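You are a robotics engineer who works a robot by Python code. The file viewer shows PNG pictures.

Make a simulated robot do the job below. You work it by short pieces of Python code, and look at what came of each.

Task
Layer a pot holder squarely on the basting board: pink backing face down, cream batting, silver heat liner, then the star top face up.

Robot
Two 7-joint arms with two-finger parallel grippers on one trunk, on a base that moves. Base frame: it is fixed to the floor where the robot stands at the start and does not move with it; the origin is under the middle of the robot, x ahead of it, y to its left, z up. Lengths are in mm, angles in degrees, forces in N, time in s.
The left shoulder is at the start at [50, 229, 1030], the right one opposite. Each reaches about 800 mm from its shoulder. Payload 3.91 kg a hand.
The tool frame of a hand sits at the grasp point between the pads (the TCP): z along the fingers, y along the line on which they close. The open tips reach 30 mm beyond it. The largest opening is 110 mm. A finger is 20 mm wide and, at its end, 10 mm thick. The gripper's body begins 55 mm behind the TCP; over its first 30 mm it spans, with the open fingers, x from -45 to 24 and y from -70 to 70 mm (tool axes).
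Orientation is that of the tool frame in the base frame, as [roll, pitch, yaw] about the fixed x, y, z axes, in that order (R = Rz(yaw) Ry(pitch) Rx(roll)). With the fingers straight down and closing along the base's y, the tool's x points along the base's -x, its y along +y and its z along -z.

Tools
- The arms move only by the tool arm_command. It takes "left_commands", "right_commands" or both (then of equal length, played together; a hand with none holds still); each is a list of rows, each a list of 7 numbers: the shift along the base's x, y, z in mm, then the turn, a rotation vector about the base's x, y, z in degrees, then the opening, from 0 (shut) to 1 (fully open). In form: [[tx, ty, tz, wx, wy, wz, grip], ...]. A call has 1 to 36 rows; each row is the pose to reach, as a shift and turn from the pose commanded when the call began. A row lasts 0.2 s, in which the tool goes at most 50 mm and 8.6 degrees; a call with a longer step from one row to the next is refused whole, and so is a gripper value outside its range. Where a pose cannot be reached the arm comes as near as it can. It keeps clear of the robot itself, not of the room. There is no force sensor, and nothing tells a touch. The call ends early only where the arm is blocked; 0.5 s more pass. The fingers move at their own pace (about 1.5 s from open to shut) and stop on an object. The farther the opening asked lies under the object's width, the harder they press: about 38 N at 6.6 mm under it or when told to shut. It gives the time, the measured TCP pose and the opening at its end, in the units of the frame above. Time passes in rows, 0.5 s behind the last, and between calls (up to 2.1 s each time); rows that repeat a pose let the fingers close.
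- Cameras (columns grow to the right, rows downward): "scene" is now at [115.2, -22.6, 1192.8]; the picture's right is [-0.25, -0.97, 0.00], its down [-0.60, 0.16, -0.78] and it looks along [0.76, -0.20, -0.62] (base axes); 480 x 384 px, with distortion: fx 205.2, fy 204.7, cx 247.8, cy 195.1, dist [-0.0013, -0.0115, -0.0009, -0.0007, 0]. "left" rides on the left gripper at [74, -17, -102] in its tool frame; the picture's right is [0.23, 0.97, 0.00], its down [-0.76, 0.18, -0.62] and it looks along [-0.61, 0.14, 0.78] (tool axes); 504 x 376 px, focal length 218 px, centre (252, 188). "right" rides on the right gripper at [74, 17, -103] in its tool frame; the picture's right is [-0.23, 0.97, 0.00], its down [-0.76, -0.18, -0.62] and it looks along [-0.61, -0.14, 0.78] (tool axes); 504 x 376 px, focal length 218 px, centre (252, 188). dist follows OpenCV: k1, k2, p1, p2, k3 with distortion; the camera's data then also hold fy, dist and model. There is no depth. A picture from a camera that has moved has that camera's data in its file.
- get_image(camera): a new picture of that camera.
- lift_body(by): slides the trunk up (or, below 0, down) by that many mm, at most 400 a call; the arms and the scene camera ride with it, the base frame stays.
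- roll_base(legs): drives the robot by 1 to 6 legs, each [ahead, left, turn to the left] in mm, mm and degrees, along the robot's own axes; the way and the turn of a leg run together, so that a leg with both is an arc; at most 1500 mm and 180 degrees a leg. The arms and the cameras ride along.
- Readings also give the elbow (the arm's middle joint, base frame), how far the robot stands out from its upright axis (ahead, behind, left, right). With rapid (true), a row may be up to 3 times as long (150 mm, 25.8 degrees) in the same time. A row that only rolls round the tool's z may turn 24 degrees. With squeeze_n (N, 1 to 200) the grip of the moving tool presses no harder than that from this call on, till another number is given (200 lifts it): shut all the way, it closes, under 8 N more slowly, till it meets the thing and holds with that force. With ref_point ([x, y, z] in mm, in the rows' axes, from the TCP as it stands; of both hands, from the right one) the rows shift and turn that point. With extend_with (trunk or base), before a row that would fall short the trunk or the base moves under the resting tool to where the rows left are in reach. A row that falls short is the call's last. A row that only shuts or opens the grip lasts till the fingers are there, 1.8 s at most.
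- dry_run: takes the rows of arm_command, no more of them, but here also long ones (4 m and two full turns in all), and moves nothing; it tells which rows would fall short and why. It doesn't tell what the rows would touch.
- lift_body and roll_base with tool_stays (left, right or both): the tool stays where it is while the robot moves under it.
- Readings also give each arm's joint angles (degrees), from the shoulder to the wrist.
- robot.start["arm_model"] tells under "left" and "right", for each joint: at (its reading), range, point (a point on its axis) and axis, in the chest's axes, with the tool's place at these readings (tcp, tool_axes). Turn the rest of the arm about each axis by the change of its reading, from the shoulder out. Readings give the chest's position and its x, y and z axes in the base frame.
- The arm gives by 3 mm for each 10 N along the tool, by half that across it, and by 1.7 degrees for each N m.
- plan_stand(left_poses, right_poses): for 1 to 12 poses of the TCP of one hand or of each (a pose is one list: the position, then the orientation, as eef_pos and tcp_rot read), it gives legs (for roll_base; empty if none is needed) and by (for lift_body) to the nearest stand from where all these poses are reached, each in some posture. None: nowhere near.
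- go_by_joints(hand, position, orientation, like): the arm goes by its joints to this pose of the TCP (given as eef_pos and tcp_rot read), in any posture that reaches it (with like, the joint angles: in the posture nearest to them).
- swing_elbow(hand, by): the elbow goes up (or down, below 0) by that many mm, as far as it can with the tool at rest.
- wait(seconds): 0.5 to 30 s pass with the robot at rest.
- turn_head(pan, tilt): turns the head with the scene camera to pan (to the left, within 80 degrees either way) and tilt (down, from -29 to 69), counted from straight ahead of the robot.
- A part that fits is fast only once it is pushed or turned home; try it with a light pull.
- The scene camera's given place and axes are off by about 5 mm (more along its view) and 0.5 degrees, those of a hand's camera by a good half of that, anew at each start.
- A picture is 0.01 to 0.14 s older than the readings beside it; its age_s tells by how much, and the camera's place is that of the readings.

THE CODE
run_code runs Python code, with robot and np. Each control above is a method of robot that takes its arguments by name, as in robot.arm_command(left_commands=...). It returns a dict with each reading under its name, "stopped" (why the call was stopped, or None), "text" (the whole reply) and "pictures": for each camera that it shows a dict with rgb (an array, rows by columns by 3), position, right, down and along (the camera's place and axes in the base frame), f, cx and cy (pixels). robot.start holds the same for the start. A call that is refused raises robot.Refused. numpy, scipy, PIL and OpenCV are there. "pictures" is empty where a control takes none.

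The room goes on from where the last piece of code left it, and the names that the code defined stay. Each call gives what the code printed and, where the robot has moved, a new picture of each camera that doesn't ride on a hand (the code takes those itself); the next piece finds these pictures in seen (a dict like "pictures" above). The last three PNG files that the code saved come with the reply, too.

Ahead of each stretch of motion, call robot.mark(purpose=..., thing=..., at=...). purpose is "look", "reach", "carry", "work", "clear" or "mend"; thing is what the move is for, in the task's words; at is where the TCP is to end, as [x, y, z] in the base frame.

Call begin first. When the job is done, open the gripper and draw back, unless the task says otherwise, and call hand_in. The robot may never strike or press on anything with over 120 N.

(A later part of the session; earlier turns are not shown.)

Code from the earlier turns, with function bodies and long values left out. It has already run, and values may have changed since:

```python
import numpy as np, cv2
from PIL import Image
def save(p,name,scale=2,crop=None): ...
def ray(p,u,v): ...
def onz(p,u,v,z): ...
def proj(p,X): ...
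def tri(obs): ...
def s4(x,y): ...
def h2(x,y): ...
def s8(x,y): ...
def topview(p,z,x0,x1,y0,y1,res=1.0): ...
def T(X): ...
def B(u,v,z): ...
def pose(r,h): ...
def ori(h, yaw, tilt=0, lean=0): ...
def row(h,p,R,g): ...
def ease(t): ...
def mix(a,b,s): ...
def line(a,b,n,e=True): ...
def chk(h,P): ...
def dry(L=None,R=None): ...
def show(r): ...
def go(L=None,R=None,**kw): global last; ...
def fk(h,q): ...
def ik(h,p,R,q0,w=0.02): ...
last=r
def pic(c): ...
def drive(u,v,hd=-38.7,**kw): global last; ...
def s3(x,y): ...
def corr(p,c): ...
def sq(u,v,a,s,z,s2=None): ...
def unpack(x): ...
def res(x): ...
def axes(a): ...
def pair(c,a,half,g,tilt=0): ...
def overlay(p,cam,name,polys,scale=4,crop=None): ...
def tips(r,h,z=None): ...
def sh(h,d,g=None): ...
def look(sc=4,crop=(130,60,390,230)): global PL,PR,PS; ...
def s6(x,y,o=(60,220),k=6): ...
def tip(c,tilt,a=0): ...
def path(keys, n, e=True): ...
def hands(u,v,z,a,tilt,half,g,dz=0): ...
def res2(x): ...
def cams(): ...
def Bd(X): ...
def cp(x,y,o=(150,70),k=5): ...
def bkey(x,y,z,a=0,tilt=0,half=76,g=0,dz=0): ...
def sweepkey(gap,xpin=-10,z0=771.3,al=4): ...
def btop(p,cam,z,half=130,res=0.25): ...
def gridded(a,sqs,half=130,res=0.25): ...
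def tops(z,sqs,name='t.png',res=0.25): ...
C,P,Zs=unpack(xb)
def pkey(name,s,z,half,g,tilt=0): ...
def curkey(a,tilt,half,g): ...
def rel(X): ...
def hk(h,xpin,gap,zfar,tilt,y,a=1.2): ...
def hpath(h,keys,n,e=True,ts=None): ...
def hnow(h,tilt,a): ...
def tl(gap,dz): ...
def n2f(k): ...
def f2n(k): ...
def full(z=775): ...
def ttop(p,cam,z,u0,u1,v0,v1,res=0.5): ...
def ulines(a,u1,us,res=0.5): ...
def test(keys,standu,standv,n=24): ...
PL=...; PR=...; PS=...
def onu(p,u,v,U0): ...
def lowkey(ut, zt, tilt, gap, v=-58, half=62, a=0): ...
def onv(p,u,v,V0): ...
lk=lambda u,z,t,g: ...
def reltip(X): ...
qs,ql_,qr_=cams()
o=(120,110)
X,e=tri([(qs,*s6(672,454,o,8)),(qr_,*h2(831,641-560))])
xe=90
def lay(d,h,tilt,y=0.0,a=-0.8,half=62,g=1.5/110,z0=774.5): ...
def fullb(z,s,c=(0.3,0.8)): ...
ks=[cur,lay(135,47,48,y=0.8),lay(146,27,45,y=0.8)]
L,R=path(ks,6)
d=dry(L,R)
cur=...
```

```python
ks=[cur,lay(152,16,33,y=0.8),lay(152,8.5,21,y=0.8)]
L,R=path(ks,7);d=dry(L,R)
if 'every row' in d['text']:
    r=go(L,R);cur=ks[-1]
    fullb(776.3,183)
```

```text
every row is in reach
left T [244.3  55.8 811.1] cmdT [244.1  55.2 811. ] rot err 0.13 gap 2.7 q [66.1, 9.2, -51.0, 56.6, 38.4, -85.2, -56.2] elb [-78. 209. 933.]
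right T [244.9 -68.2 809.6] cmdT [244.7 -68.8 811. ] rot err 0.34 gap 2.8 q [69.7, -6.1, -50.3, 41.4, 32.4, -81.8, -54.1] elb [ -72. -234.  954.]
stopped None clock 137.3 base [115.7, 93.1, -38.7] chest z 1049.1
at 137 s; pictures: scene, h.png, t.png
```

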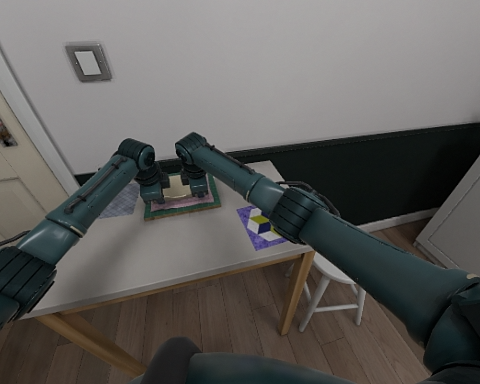

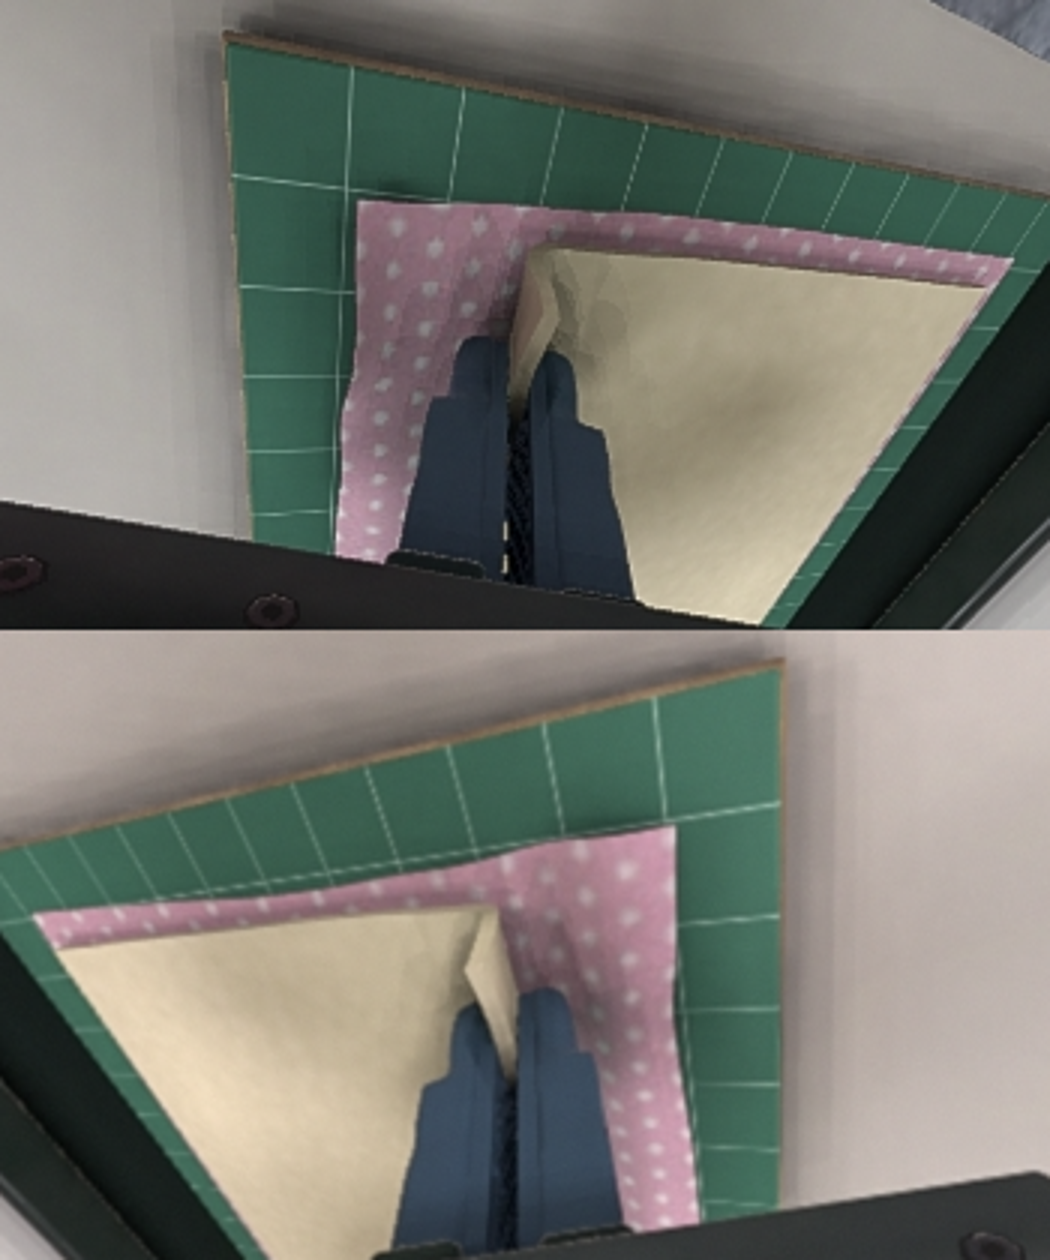

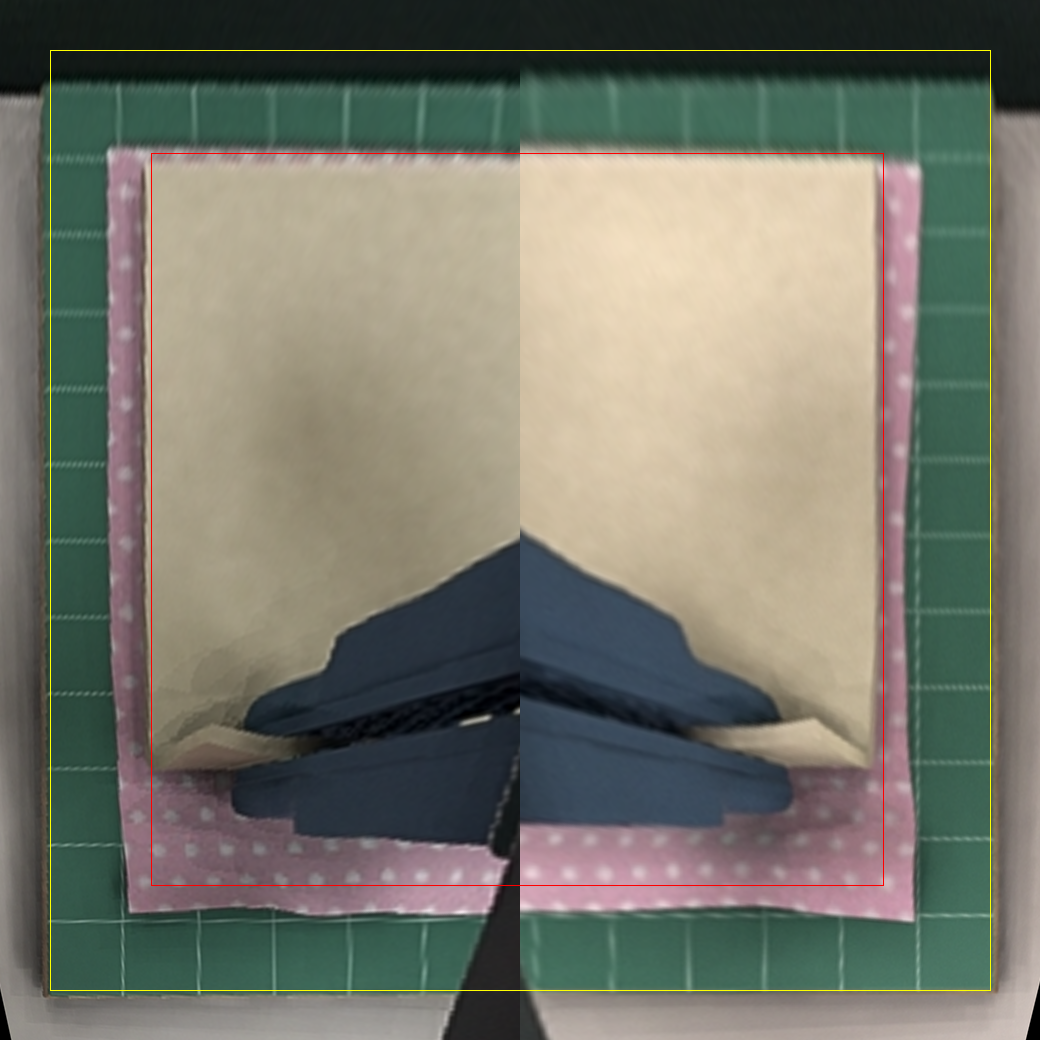

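```python
def blow(x,z,tilt,gap,y=0.8,a=-0.8,half=62):
    t=np.radians(tilt);return bkey(x+gap/2*np.cos(t),y,z+gap/2*np.sin(t),a,tilt,half,gap/110)
ks=[cur,blow(-75,784,23,16),blow(-98,787,26,38),blow(-110,800,28,42),blow(-100,845,30,42)]
L,R=path(ks,11);print(chk('left',L));d=dry(L,R)
if 'every row' in d['text']:
    robot.mark(purpose='clear',thing='cream batting',at=L[-1][0].tolist())
    r=go(L,R);cur=ks[-1]
    fullb(776.3,183)
    save(PS,'s.png',8,(120,140,250,240))
```

```text
(np.float64(12.822710503741764), np.float64(1.6622836360179585))
every row is in reach
left T [219.9  54.8 879.9] cmdT [220.1  54.8 881.5] rot err 0.14 gap 41.3 q [65.6, 15.3, -49.6, 76.8, 35.7, -91.7, -48.8] elb [-84. 240. 935.]
right T [222.2 -69.7 883.1] cmdT [220.7 -69.2 881.5] rot err 0.14 gap 41.5 q [68.7, 1.4, -51.8, 65.8, 30.2, -90.8, -45.3] elb [ -69. -274.  948.]
stopped None clock 139.9 base [115.7, 93.1, -38.7] chest z 1049.5
at 140 s; pictures: scene, h.png, t.png, s.png
```

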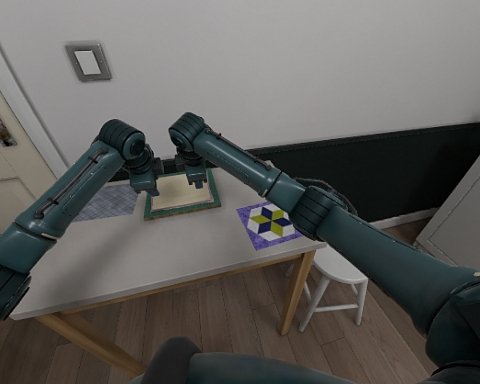

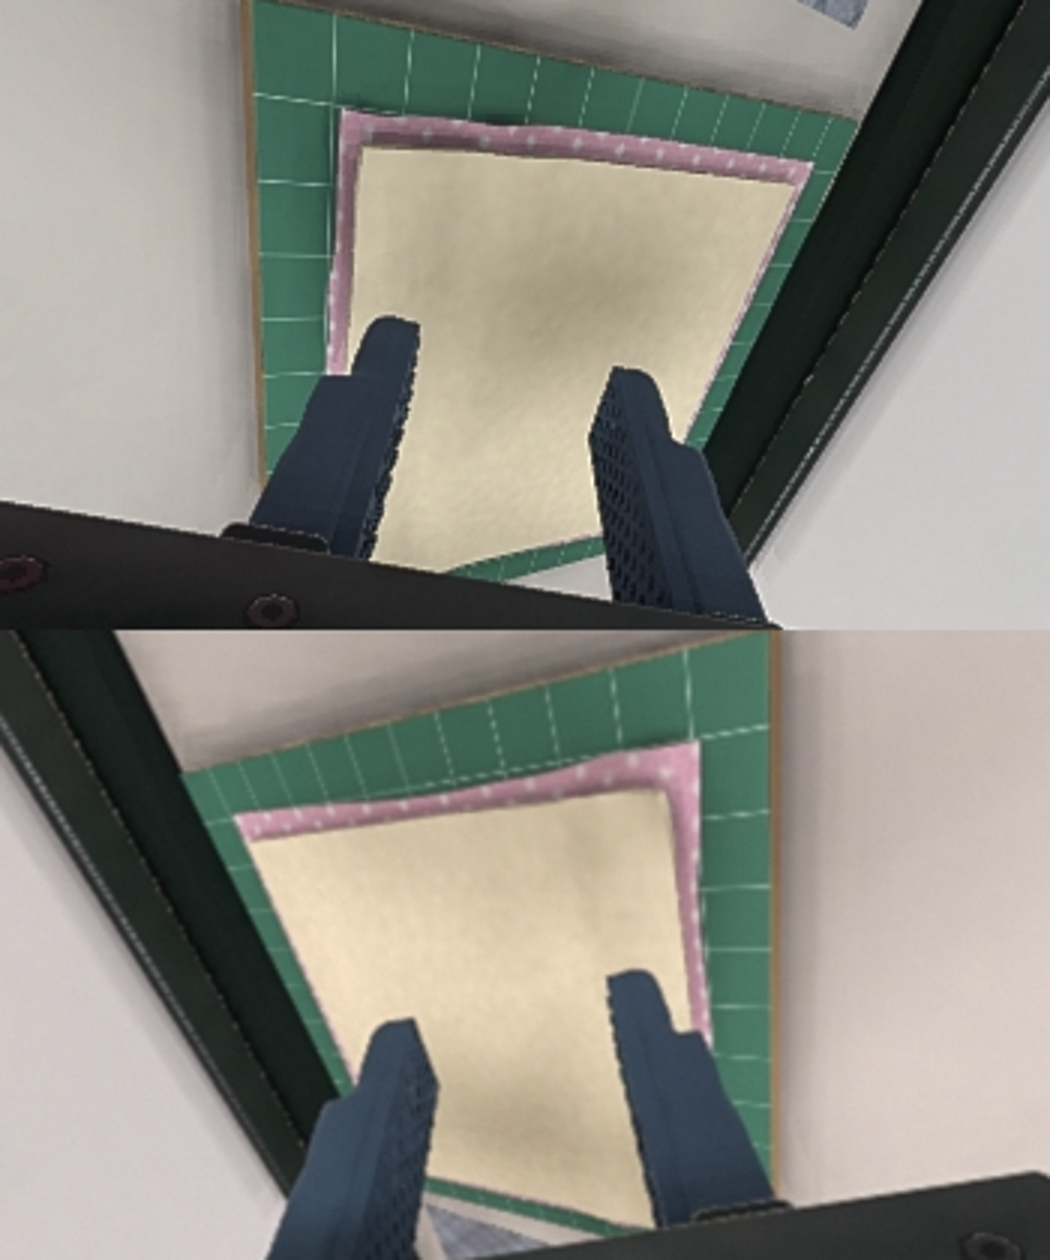

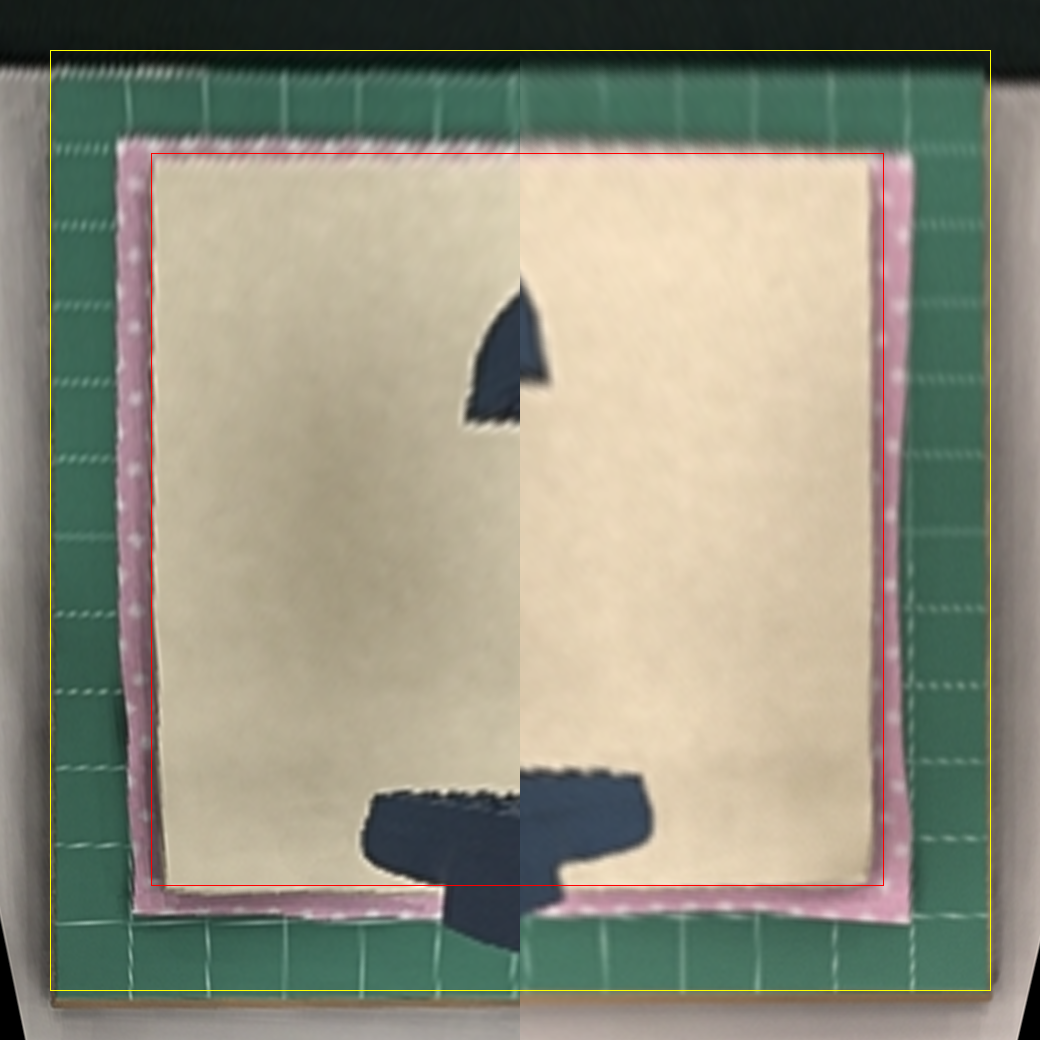

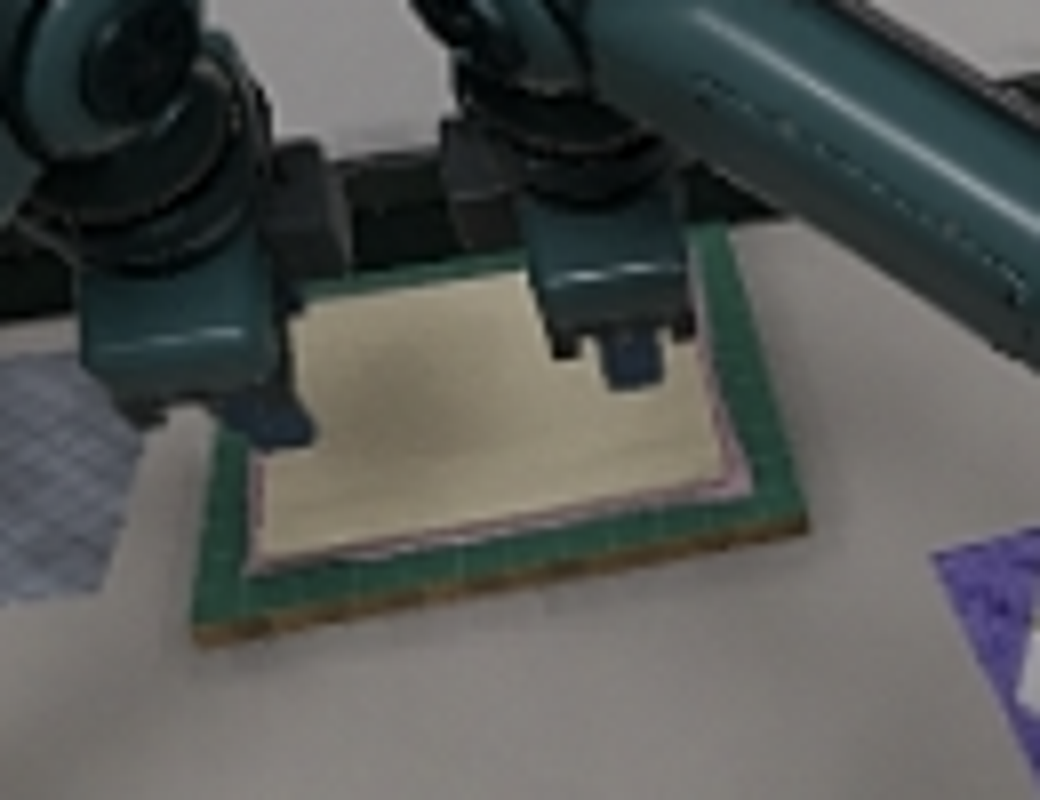

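```python
look()
save(PS,'s.png',3)
a=ttop(PS,'scene',761,-60,480,-420,400,0.6)
save(a,'t.png',1)
print({k:v for k,v in last.items() if k not in('pictures','text')})
```

```text
{'stopped': None, 'clock': 139.9, 'left_eef_pos': [677.9, -215.7, 879.9], 'left_tcp_rot': [150.1, 0.1, 51.6], 'left_finger_gap': 41.3, 'left_joint angles': [65.6, 15.3, -49.6, 76.8, 35.7, -91.7, -48.8], 'left_elbow': [556.5, 118.7, 934.9], 'right_eef_pos': [601.8, -314.3, 883.1], 'right_tcp_rot': [-149.9, -0.1, -128.4], 'right_finger_gap': 41.5, 'right_joint angles': [68.7, 1.4, -51.8, 65.8, 30.2, -90.8, -45.3], 'right_elbow': [247.2, -292.0, 948.4], "left joints allow a turn about the tool's z of": [140.0, -230.0], "right joints allow a turn about the tool's z of": [190.0, -140.0], 'trunk travel left (down, up)': [-269.0, 234.0], 'robot x, y, heading': [115.7, 93.1, -38.7], 'stands out': [677.0, 295.0, 370.0, 295.0], 'chest position': [115.5, 95.6, 1049.5], 'chest axes': [[0.7805, -0.6251, 0.0], [0.6251, 0.7805, 0.0], [0.0, 0.0, 1.0]], 'head pan, tilt': [-14.7, 38.4]}
at 140 s; pictures: h.png, s.png, t.png
```

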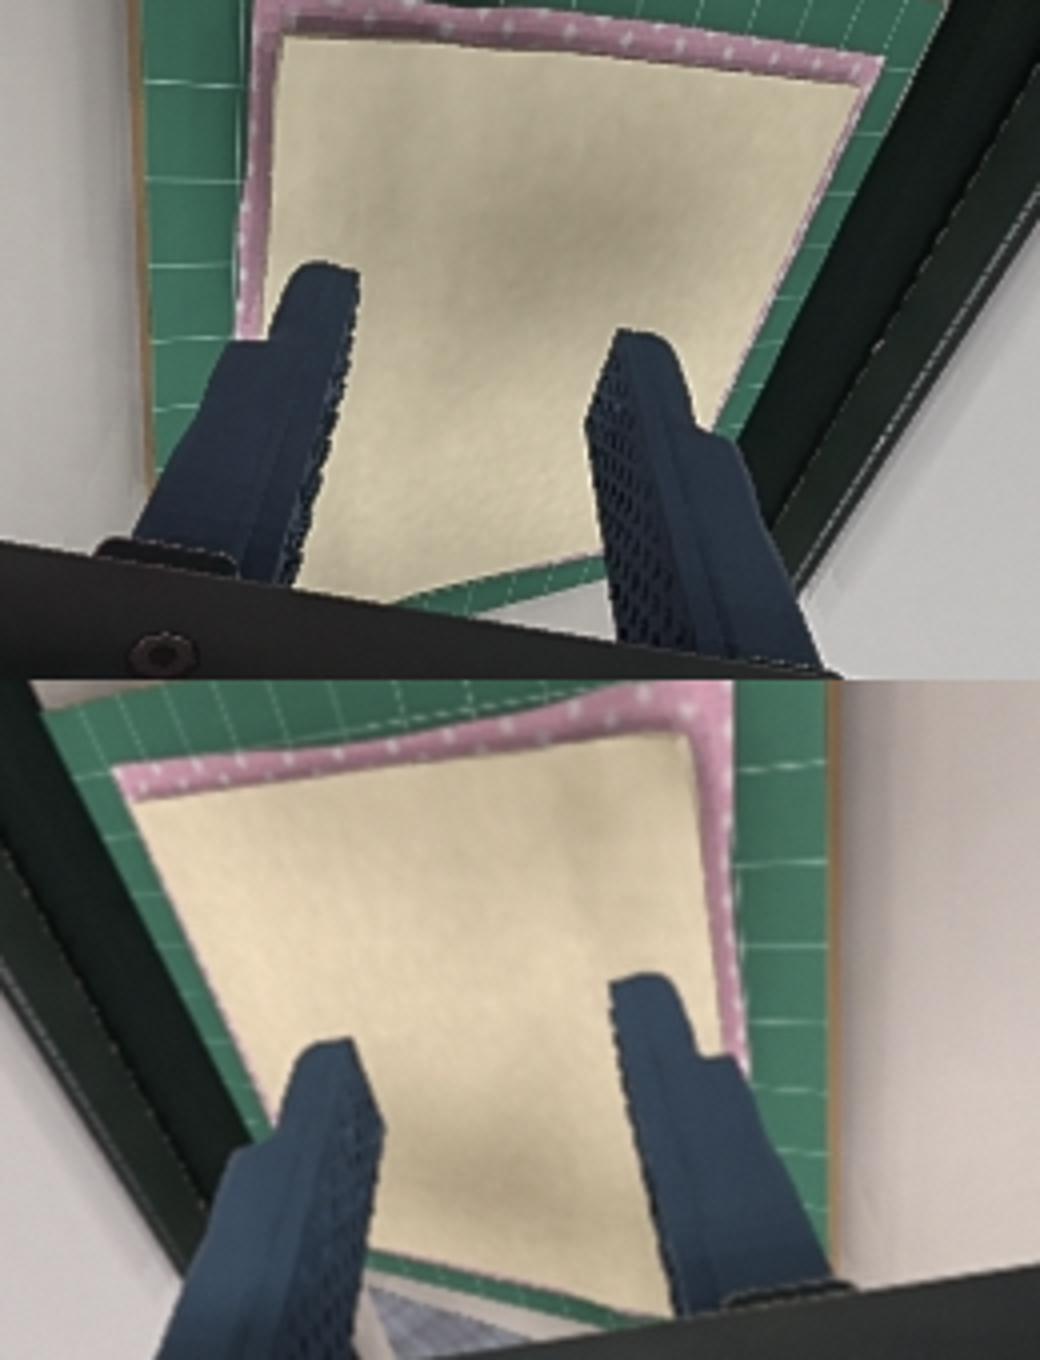

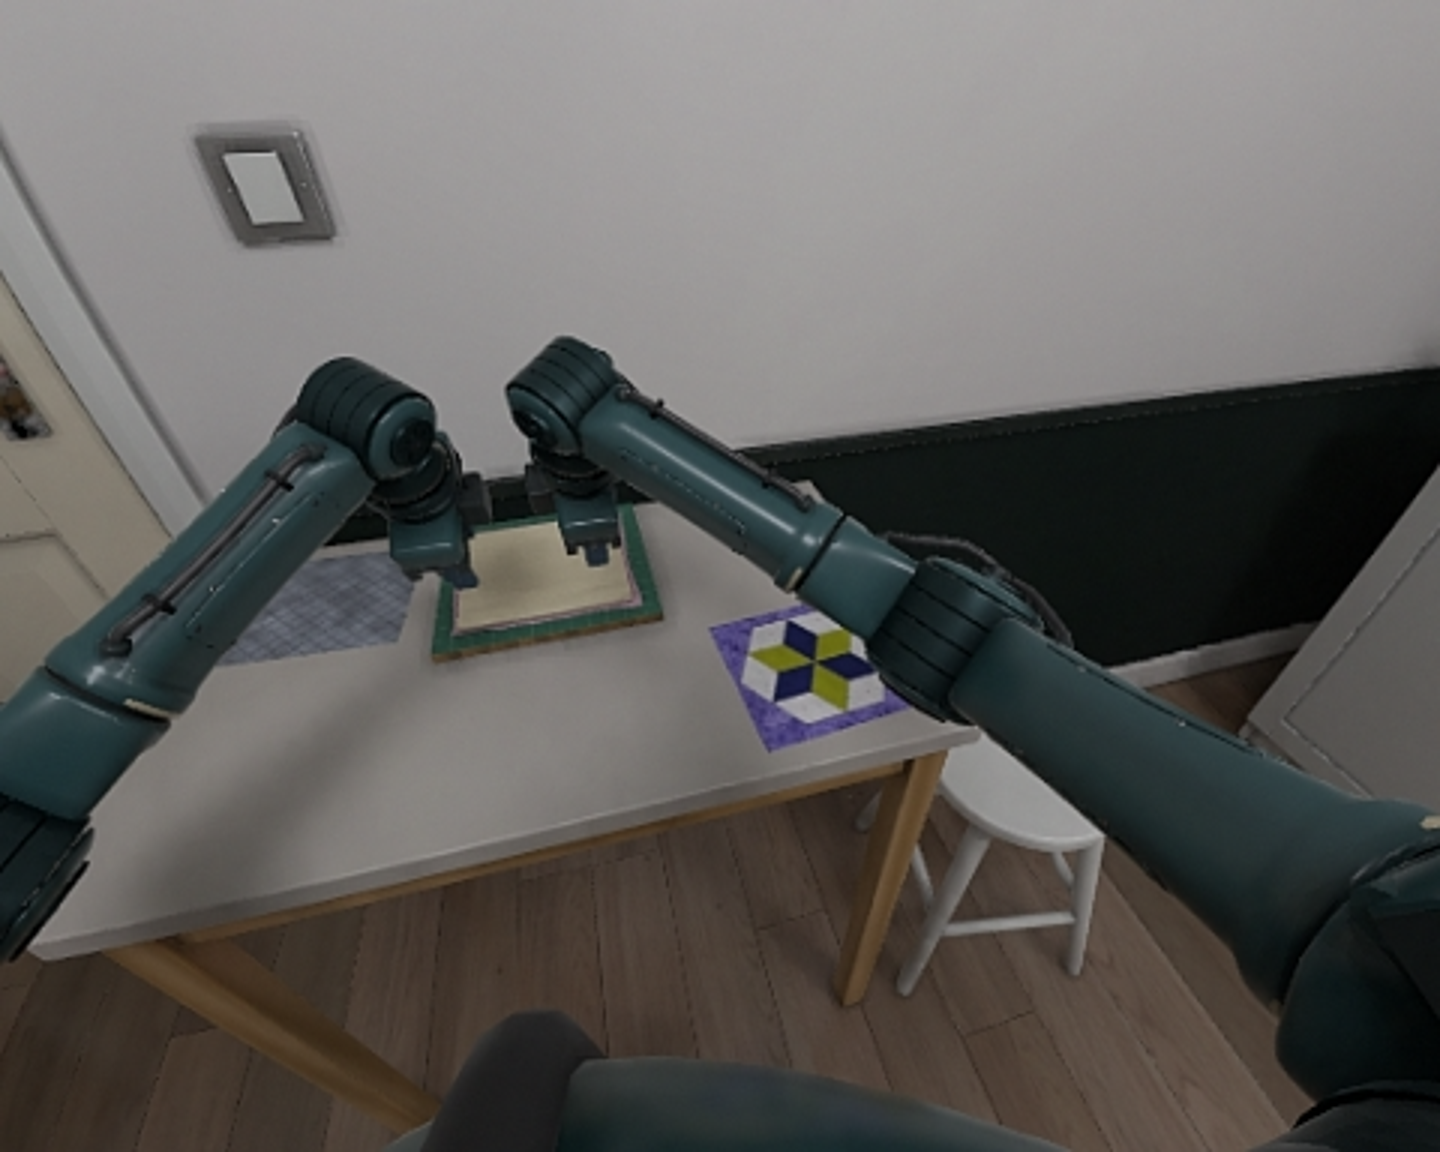

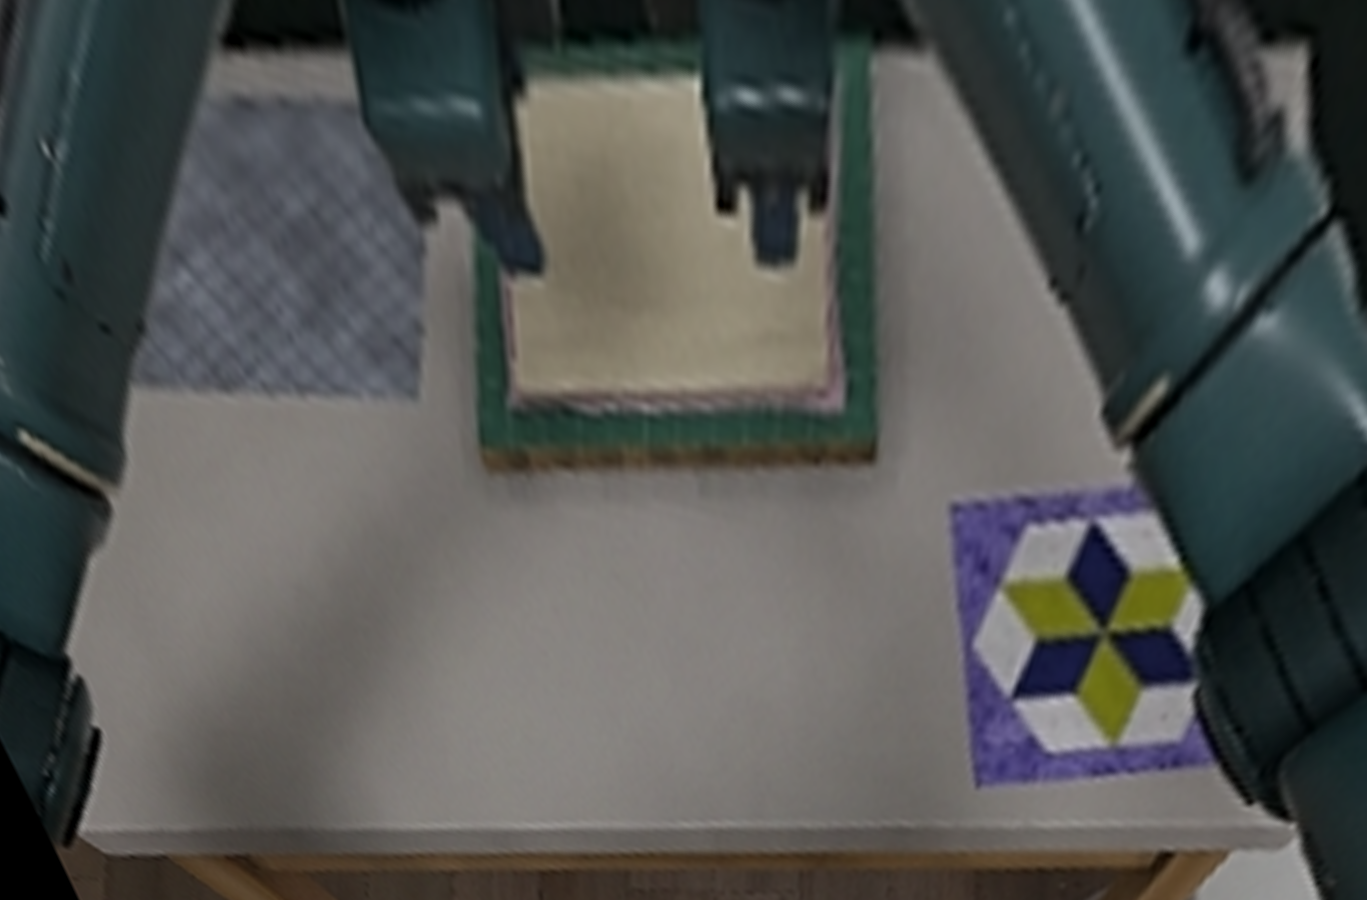

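```python
def sh(keys,dv): return [[k[0],k[1]+dv,*k[2:]] for k in keys]
dv=-56-233
for tilt in (15,22,30):
    k0=pkey('silver',52,761,60,0,tilt)
    ks=[cur]+sh([pkey('silver',52,800,60,0,tilt),k0,[2,233,761,0,tilt,60,0,0]],dv)
    L,R=path(ks,24)
    print(tilt,np.round(k0,1));d=dry(L,R)
```

```text
15 [296.9 235.4 761.   -3.   15.   60.    0.    0. ]
left hand would fall short: row 7, 8, 9, 10, 11, 12 (row 7: the arm is stretched; short by 18.0 mm and 2.0 degrees; another posture of the arm reaches the last pose; with extend_with the robot looks for a place from which the rows are in reach)
right hand would fall short: row 7, 8, 9, 10, 11 (row 7: the arm is stretched; short by 17.0 mm and 2.0 degrees; another posture of the arm reaches the last pose; with extend_with the robot looks for a place from which the rows are in reach)
22 [296.9 235.4 761.   -3.   22.   60.    0.    0. ]
every row is in reach
30 [296.9 235.4 761.   -3.   30.   60.    0.    0. ]
every row is in reach
at 140 s; pictures: scene
```

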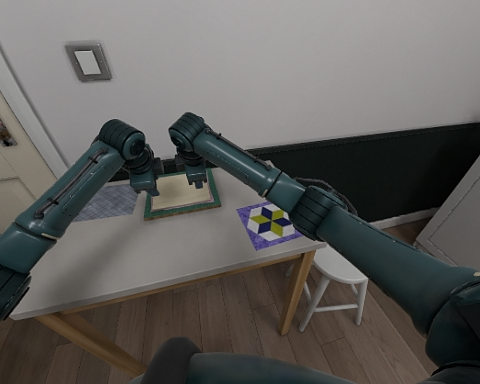

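```python
robot.mark(purpose='reach',thing='silver heat liner',at=[float(x) for x in B(290,235,790)])
drive(-410,234)
cur=curkey(0.275,30,62,42/110);print(np.round(cur,1))
look(2,(0,0,504,376))
a=ttop(PL,'left',760.7,200,450,110,360,0.3);b=ttop(PR,'right',760.7,200,450,110,360,0.3)
def drawsq(a,u1,v1,res,u,v,ang,sz,col=(255,0,0)):
    e1,e2=axes(ang);pts=[]
    for s1,s2 in((1,1),(1,-1),(-1,-1),(-1,1)):
        p=T(B(u,v,0)+e1*s1*sz/2+e2*s2*sz/2);pts.append([(v1-p[1])/res,(u1-p[0])/res])
    cv2.polylines(a,[np.round(np.array(pts)*16).astype(np.int32)],True,col,1,cv2.LINE_AA,4);return a
for x in(a,b): drawsq(x,450,360,0.3,*P['silver'])
save(np.concatenate([a,b],1),'t.png',1)
```

```text
leg [1.9318068561213408, 289.6838082412754, 0.0]
left T [219.4 349.8 880.1] cmdT [219.4 349.8 880.1] rot err 0.0 gap 41.3 q [65.5, 15.4, -49.6, 76.8, 35.7, -91.7, -48.7] elb [-84. 533. 937.]
right T [223.3 224.8 882.3] cmdT [223.3 224.8 882.3] rot err 0.0 gap 41.5 q [68.6, 1.4, -51.9, 65.7, 30.1, -90.7, -45.2] elb [-67.  19. 944.]
stopped None clock 143.1 base [297.2, 319.6, -38.6] chest z 1049.5
base T [-411.9  234.6    0. ] -38.6
[2.363e+02 2.873e+02 8.552e+02 3.000e-01 3.000e+01 6.200e+01 4.000e-01
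 0.000e+00]
at 143 s; pictures: scene, h.png, t.png
```

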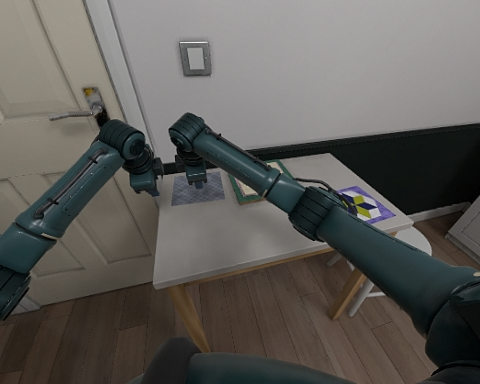

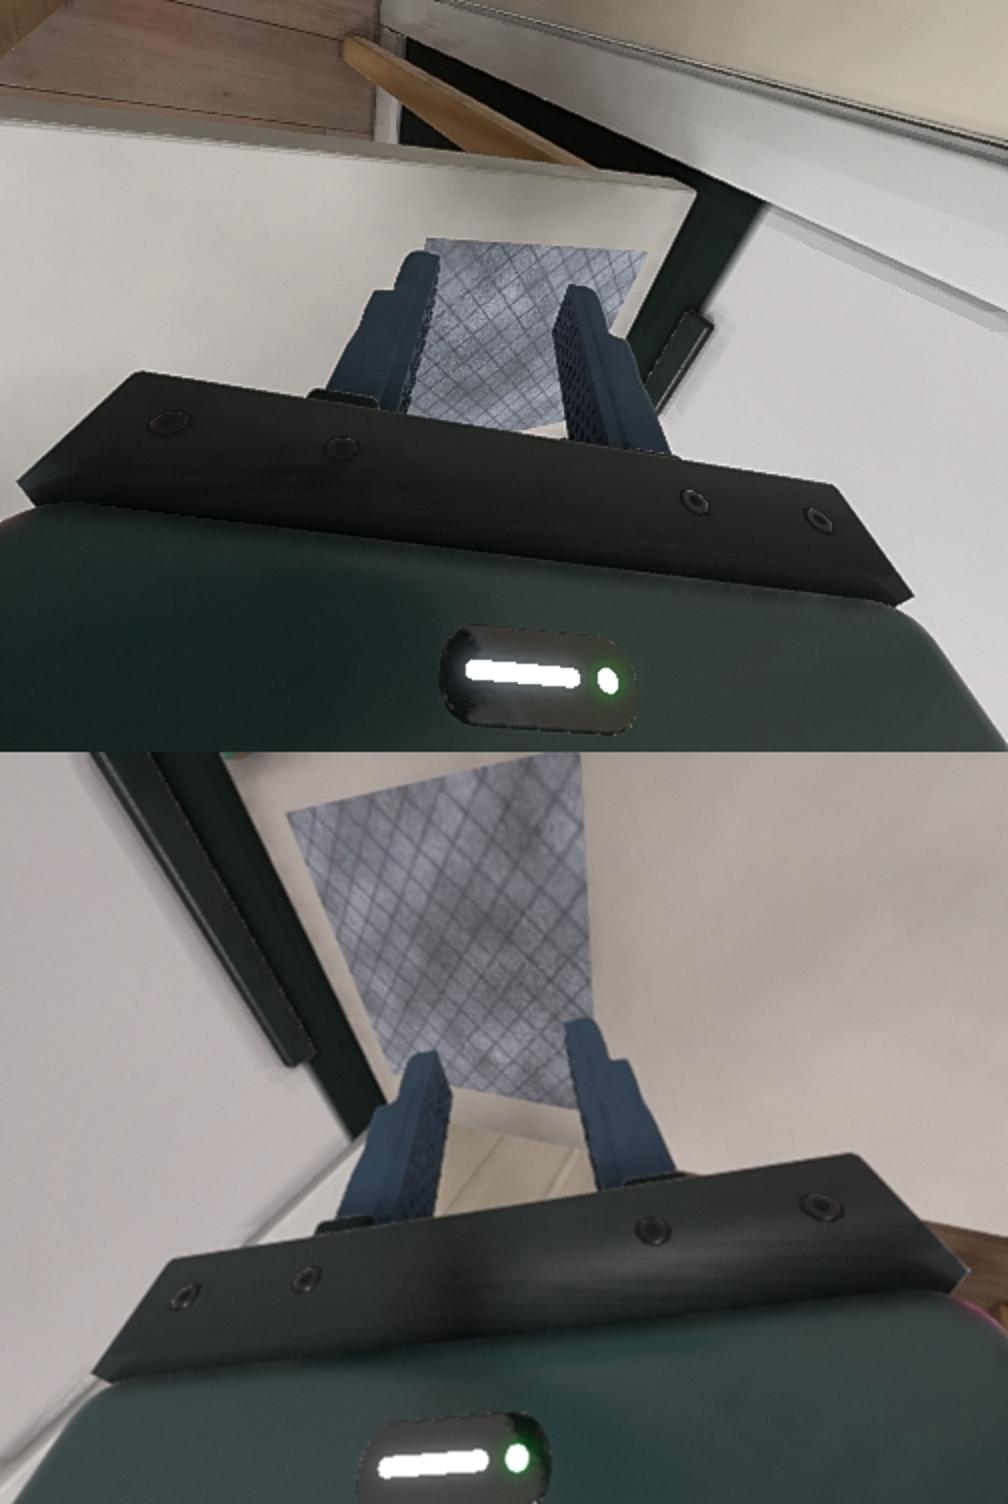

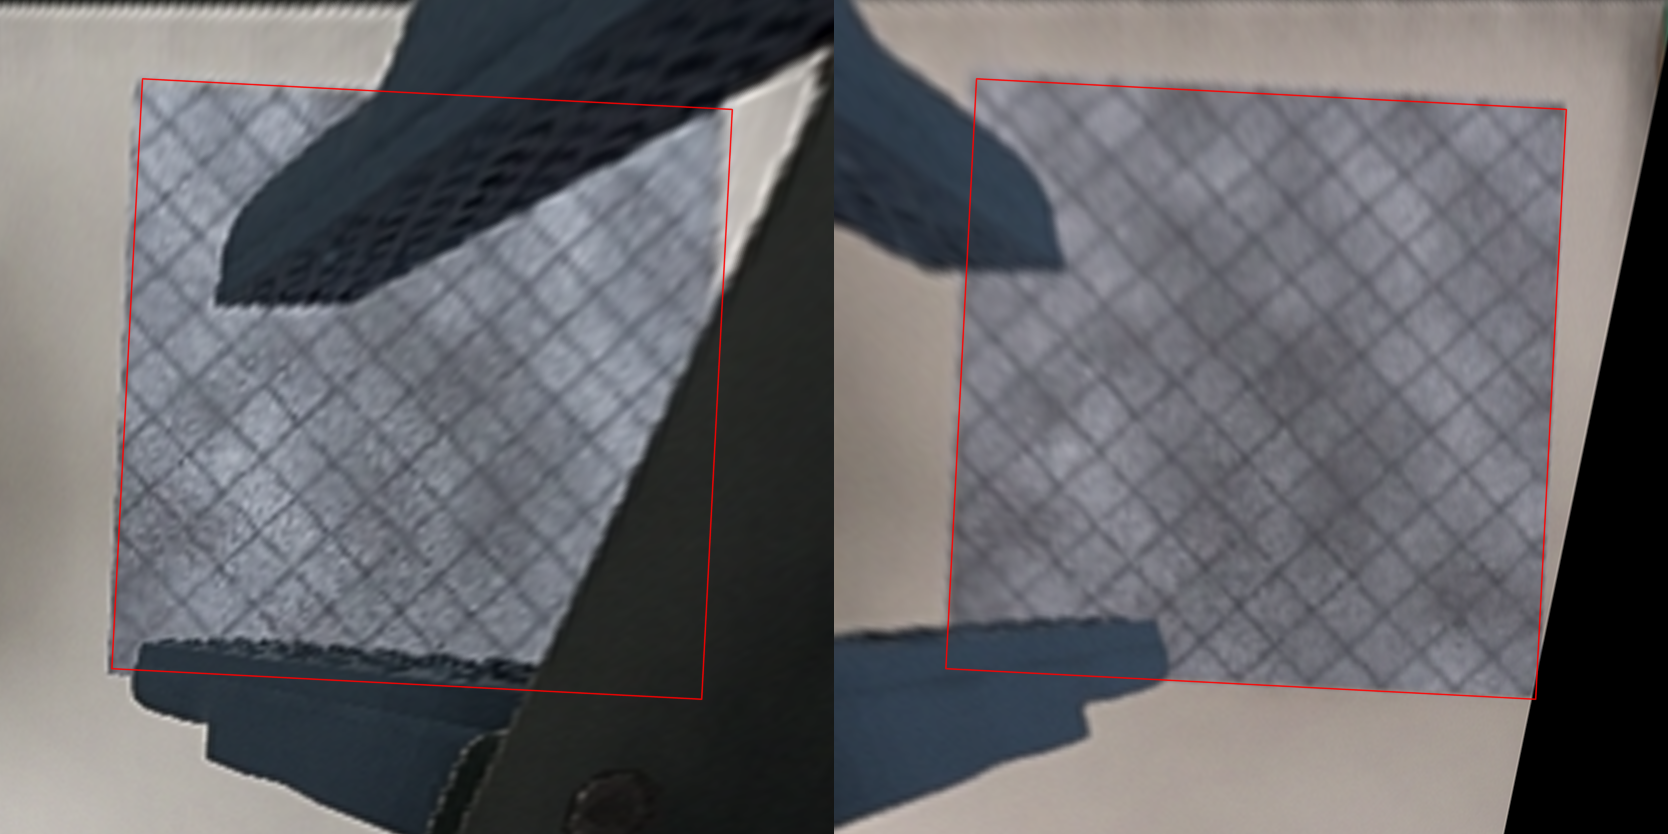

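```python
tl=25
k0=pkey('silver',57,761.5,60,0,tl)
robot.mark(purpose='reach',thing='silver heat liner',at=[float(x) for x in B(k0[0]-13,k0[1],789)])
L,R=path([cur,pkey('silver',50,800,60,0.05,tl),pkey('silver',57,772,60,0,tl),k0],11)
print(chk('left',L),chk('right',R));d=dry(L,R)
if 'every row' in d['text']:
    go(L,R);cur=k0
    look()
```

```text
(np.float64(18.800261206893413), np.float64(1.3059768711605537)) (np.float64(17.5907056094562), np.float64(1.3059768711605537))
every row is in reach
left T [293.5 294.6 792.1] cmdT [292.3 295.7 788.7] rot err 0.56 gap 0.0 q [74.1, -7.6, -51.2, 23.3, 36.4, -66.6, -65.9] elb [-66. 411. 977.]
right T [287.  175.9 791.1] cmdT [286.1 175.9 788.7] rot err 0.22 gap 0.0 q [71.4, -4.9, -49.8, 30.8, 31.9, -71.4, -57.3] elb [-63.  51. 963.]
stopped None clock 145.6 base [297.4, 319.7, -38.6] chest z 1048.8
at 146 s; pictures: scene, h.png
```

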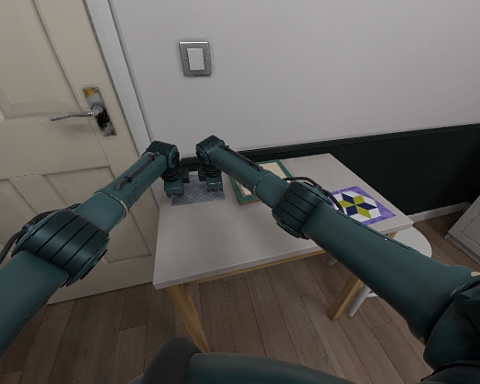

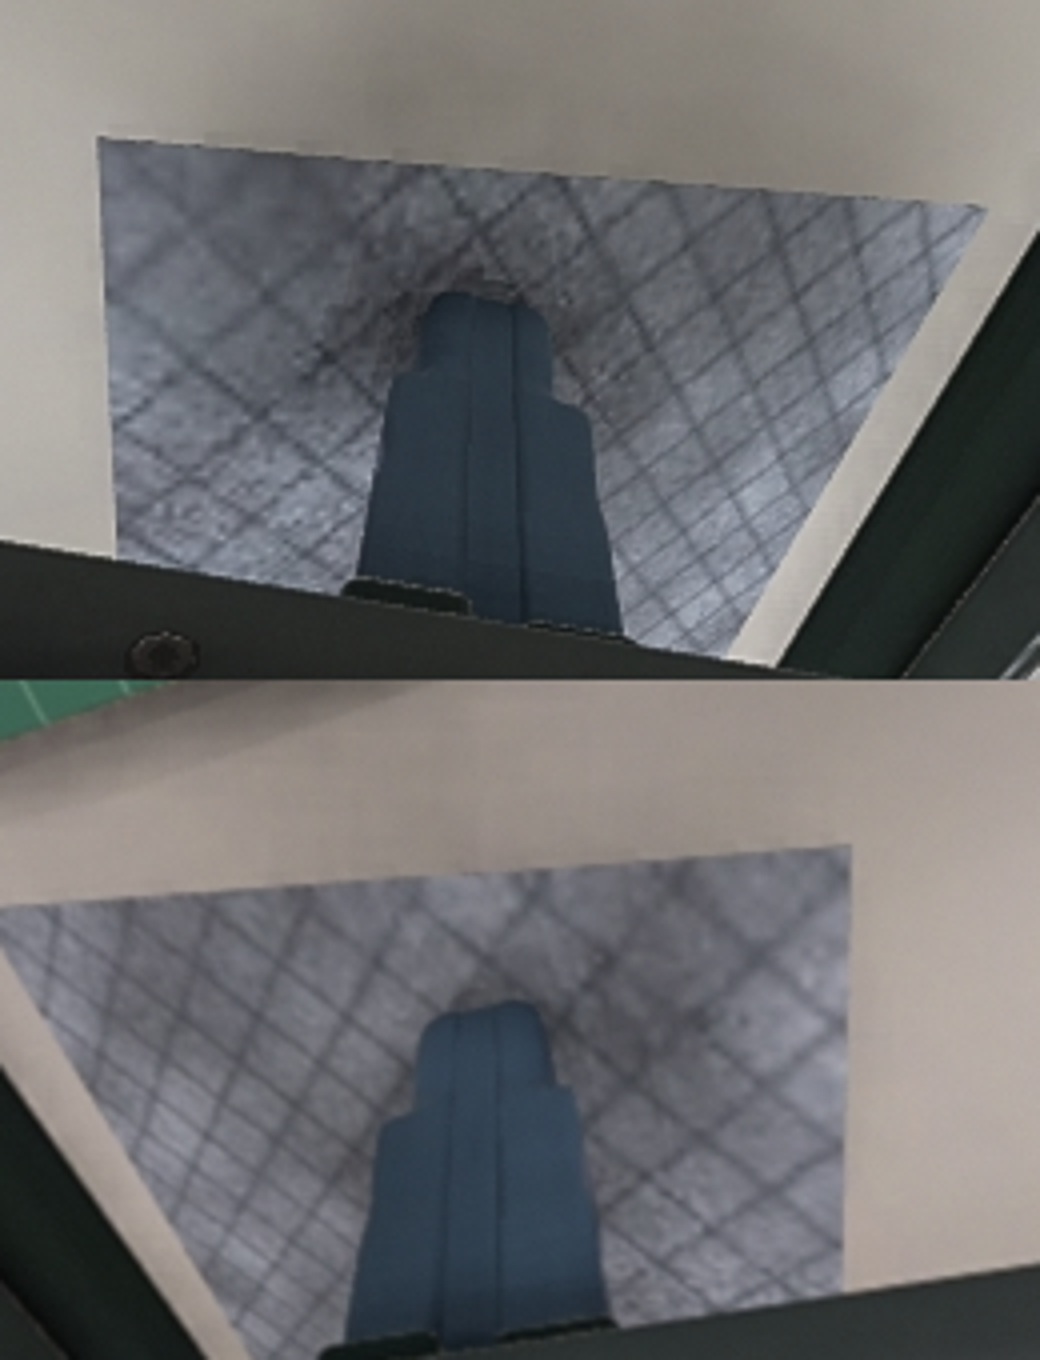

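```python
k1=[1,234,761.8,0,tl,60,0,0]
robot.mark(purpose='work',thing='silver heat liner',at=[float(x) for x in B(-12,234,789)])
L,R=path([cur,k1],18)
print(chk('left',L),chk('right',R));d=dry(L,R)
if 'every row' in d['text']:
    go(L,R);cur=k1
    look(3,(80,20,430,230));save(PS,'s.png',4,(120,170,340,340))
```

```text
(np.float64(25.230618779860194), np.float64(0.24648624223048057)) (np.float64(24.71468011194753), np.float64(0.24648624223048057))
every row is in reach
left T [ -8.6 292.9 792.6] cmdT [-11.7 294.  789. ] rot err 0.51 gap 0.0 q [41.8, 19.7, -59.3, 121.3, 26.0, -110.5, -22.1] elb [-157.  558.  833.]
right T [-10.4 174.  792.6] cmdT [-11.7 174.  789. ] rot err 0.81 gap 0.0 q [39.9, 21.0, -57.5, 123.0, 25.0, -110.8, -23.3] elb [-163.  -86.  829.]
stopped None clock 149.4 base [297.4, 319.7, -38.6] chest z 1048.4
at 150 s; pictures: scene, h.png, s.png
```

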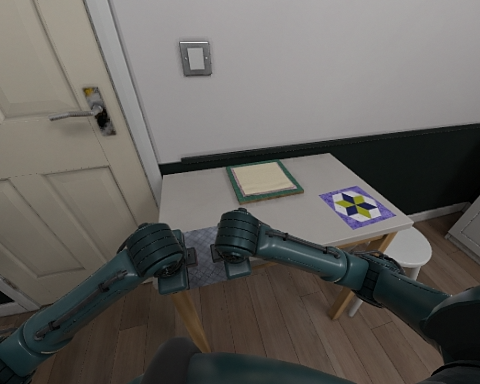

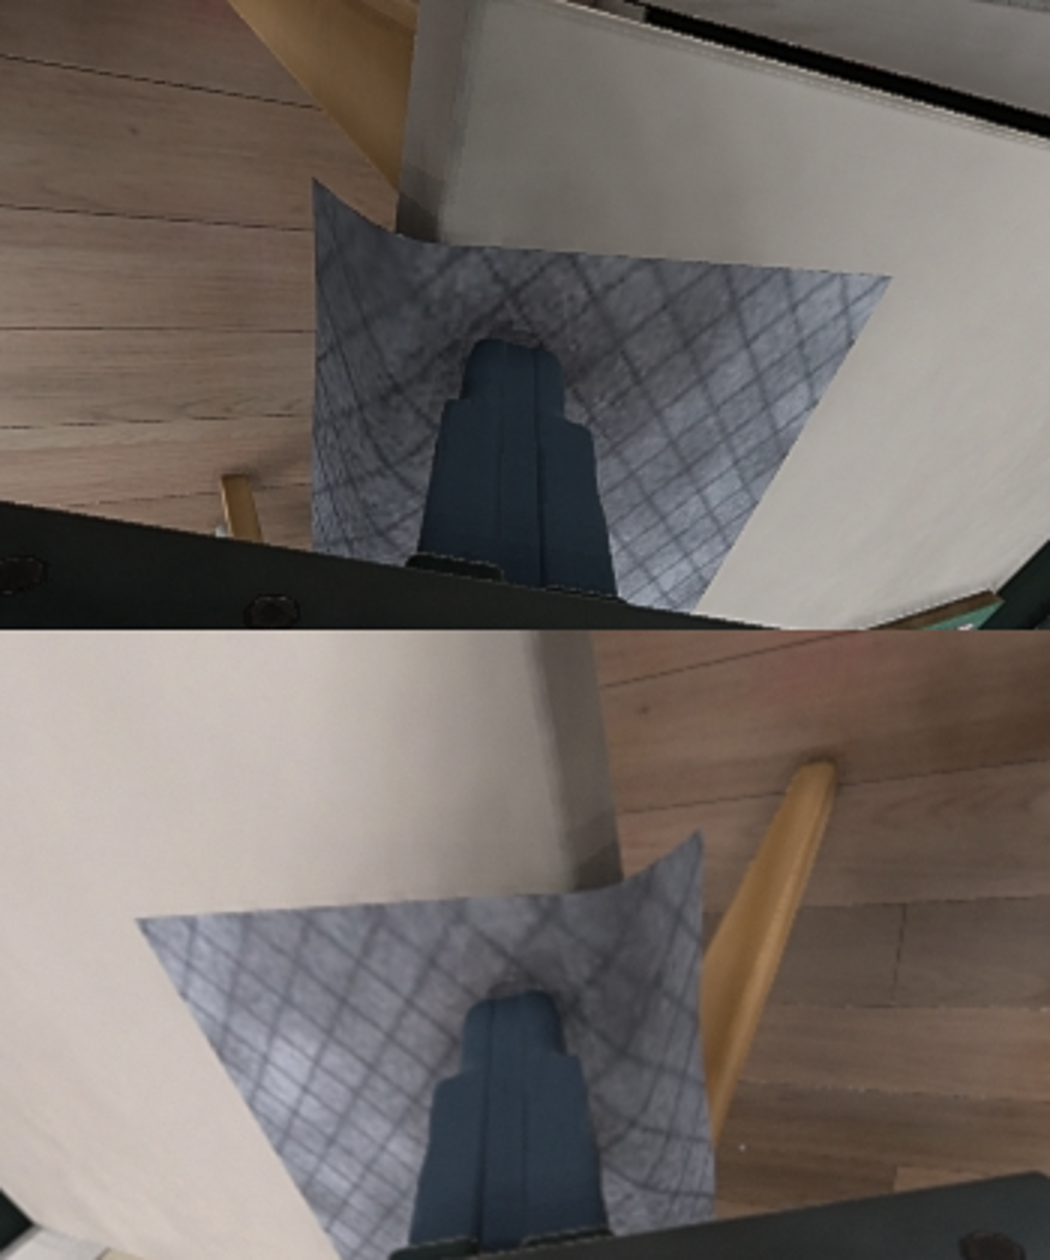

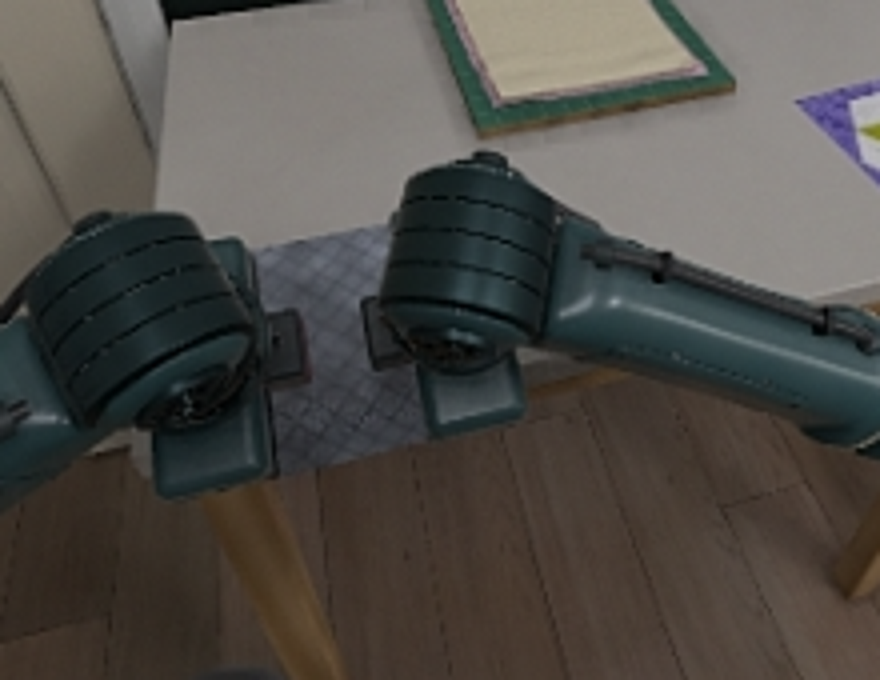

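```python
cs,cl,cr=cams()
def h3(x,y): return (80+(x+.5)/3-.5,20+((y%630)+.5)/3-.5)
fl=T(onz(cl,*h3(891,277),760.7));fr=T(onz(cr,*h3(136,919),760.7));ml=T(onz(cl,*h3(470,246),760.7));mr=T(onz(cr,*h3(540,895),760.7))
print(fl,fr,ml,mr)
print(T(onv(cl,*h3(314,179),ml[1])),T(onv(cr,*h3(701,831),mr[1])))
for x,y in[(345,208),(375,225),(400,235),(440,243)]:print(T(onv(cl,*h3(x,y),ml[1])).round(1))
for x,y in[(670,862),(625,883),(575,893)]:print(T(onv(cr,*h3(x,y),mr[1])).round(1))
```

```text
[122.09708741 322.80315432 760.7       ] [122.20557474 144.83005994 760.7       ] [-11.18193532 321.47403169 760.7       ] [ -9.1033877  145.32359998 760.7       ]
[-671.63546872   28.88007301  728.87456293] [-561.37073497 -108.49055694  731.48504072]
[-669.8   30.3  745.6]
[-667.    32.6  753.8]
[-664.2   34.9  758. ]
[-658.6   39.3  760.5]
[-559.8 -107.2  748.2]
[-555.  -103.4  757.4]
[-547.9  -97.7  760.8]
at 150 s; pictures: none, as the robot has not moved
```

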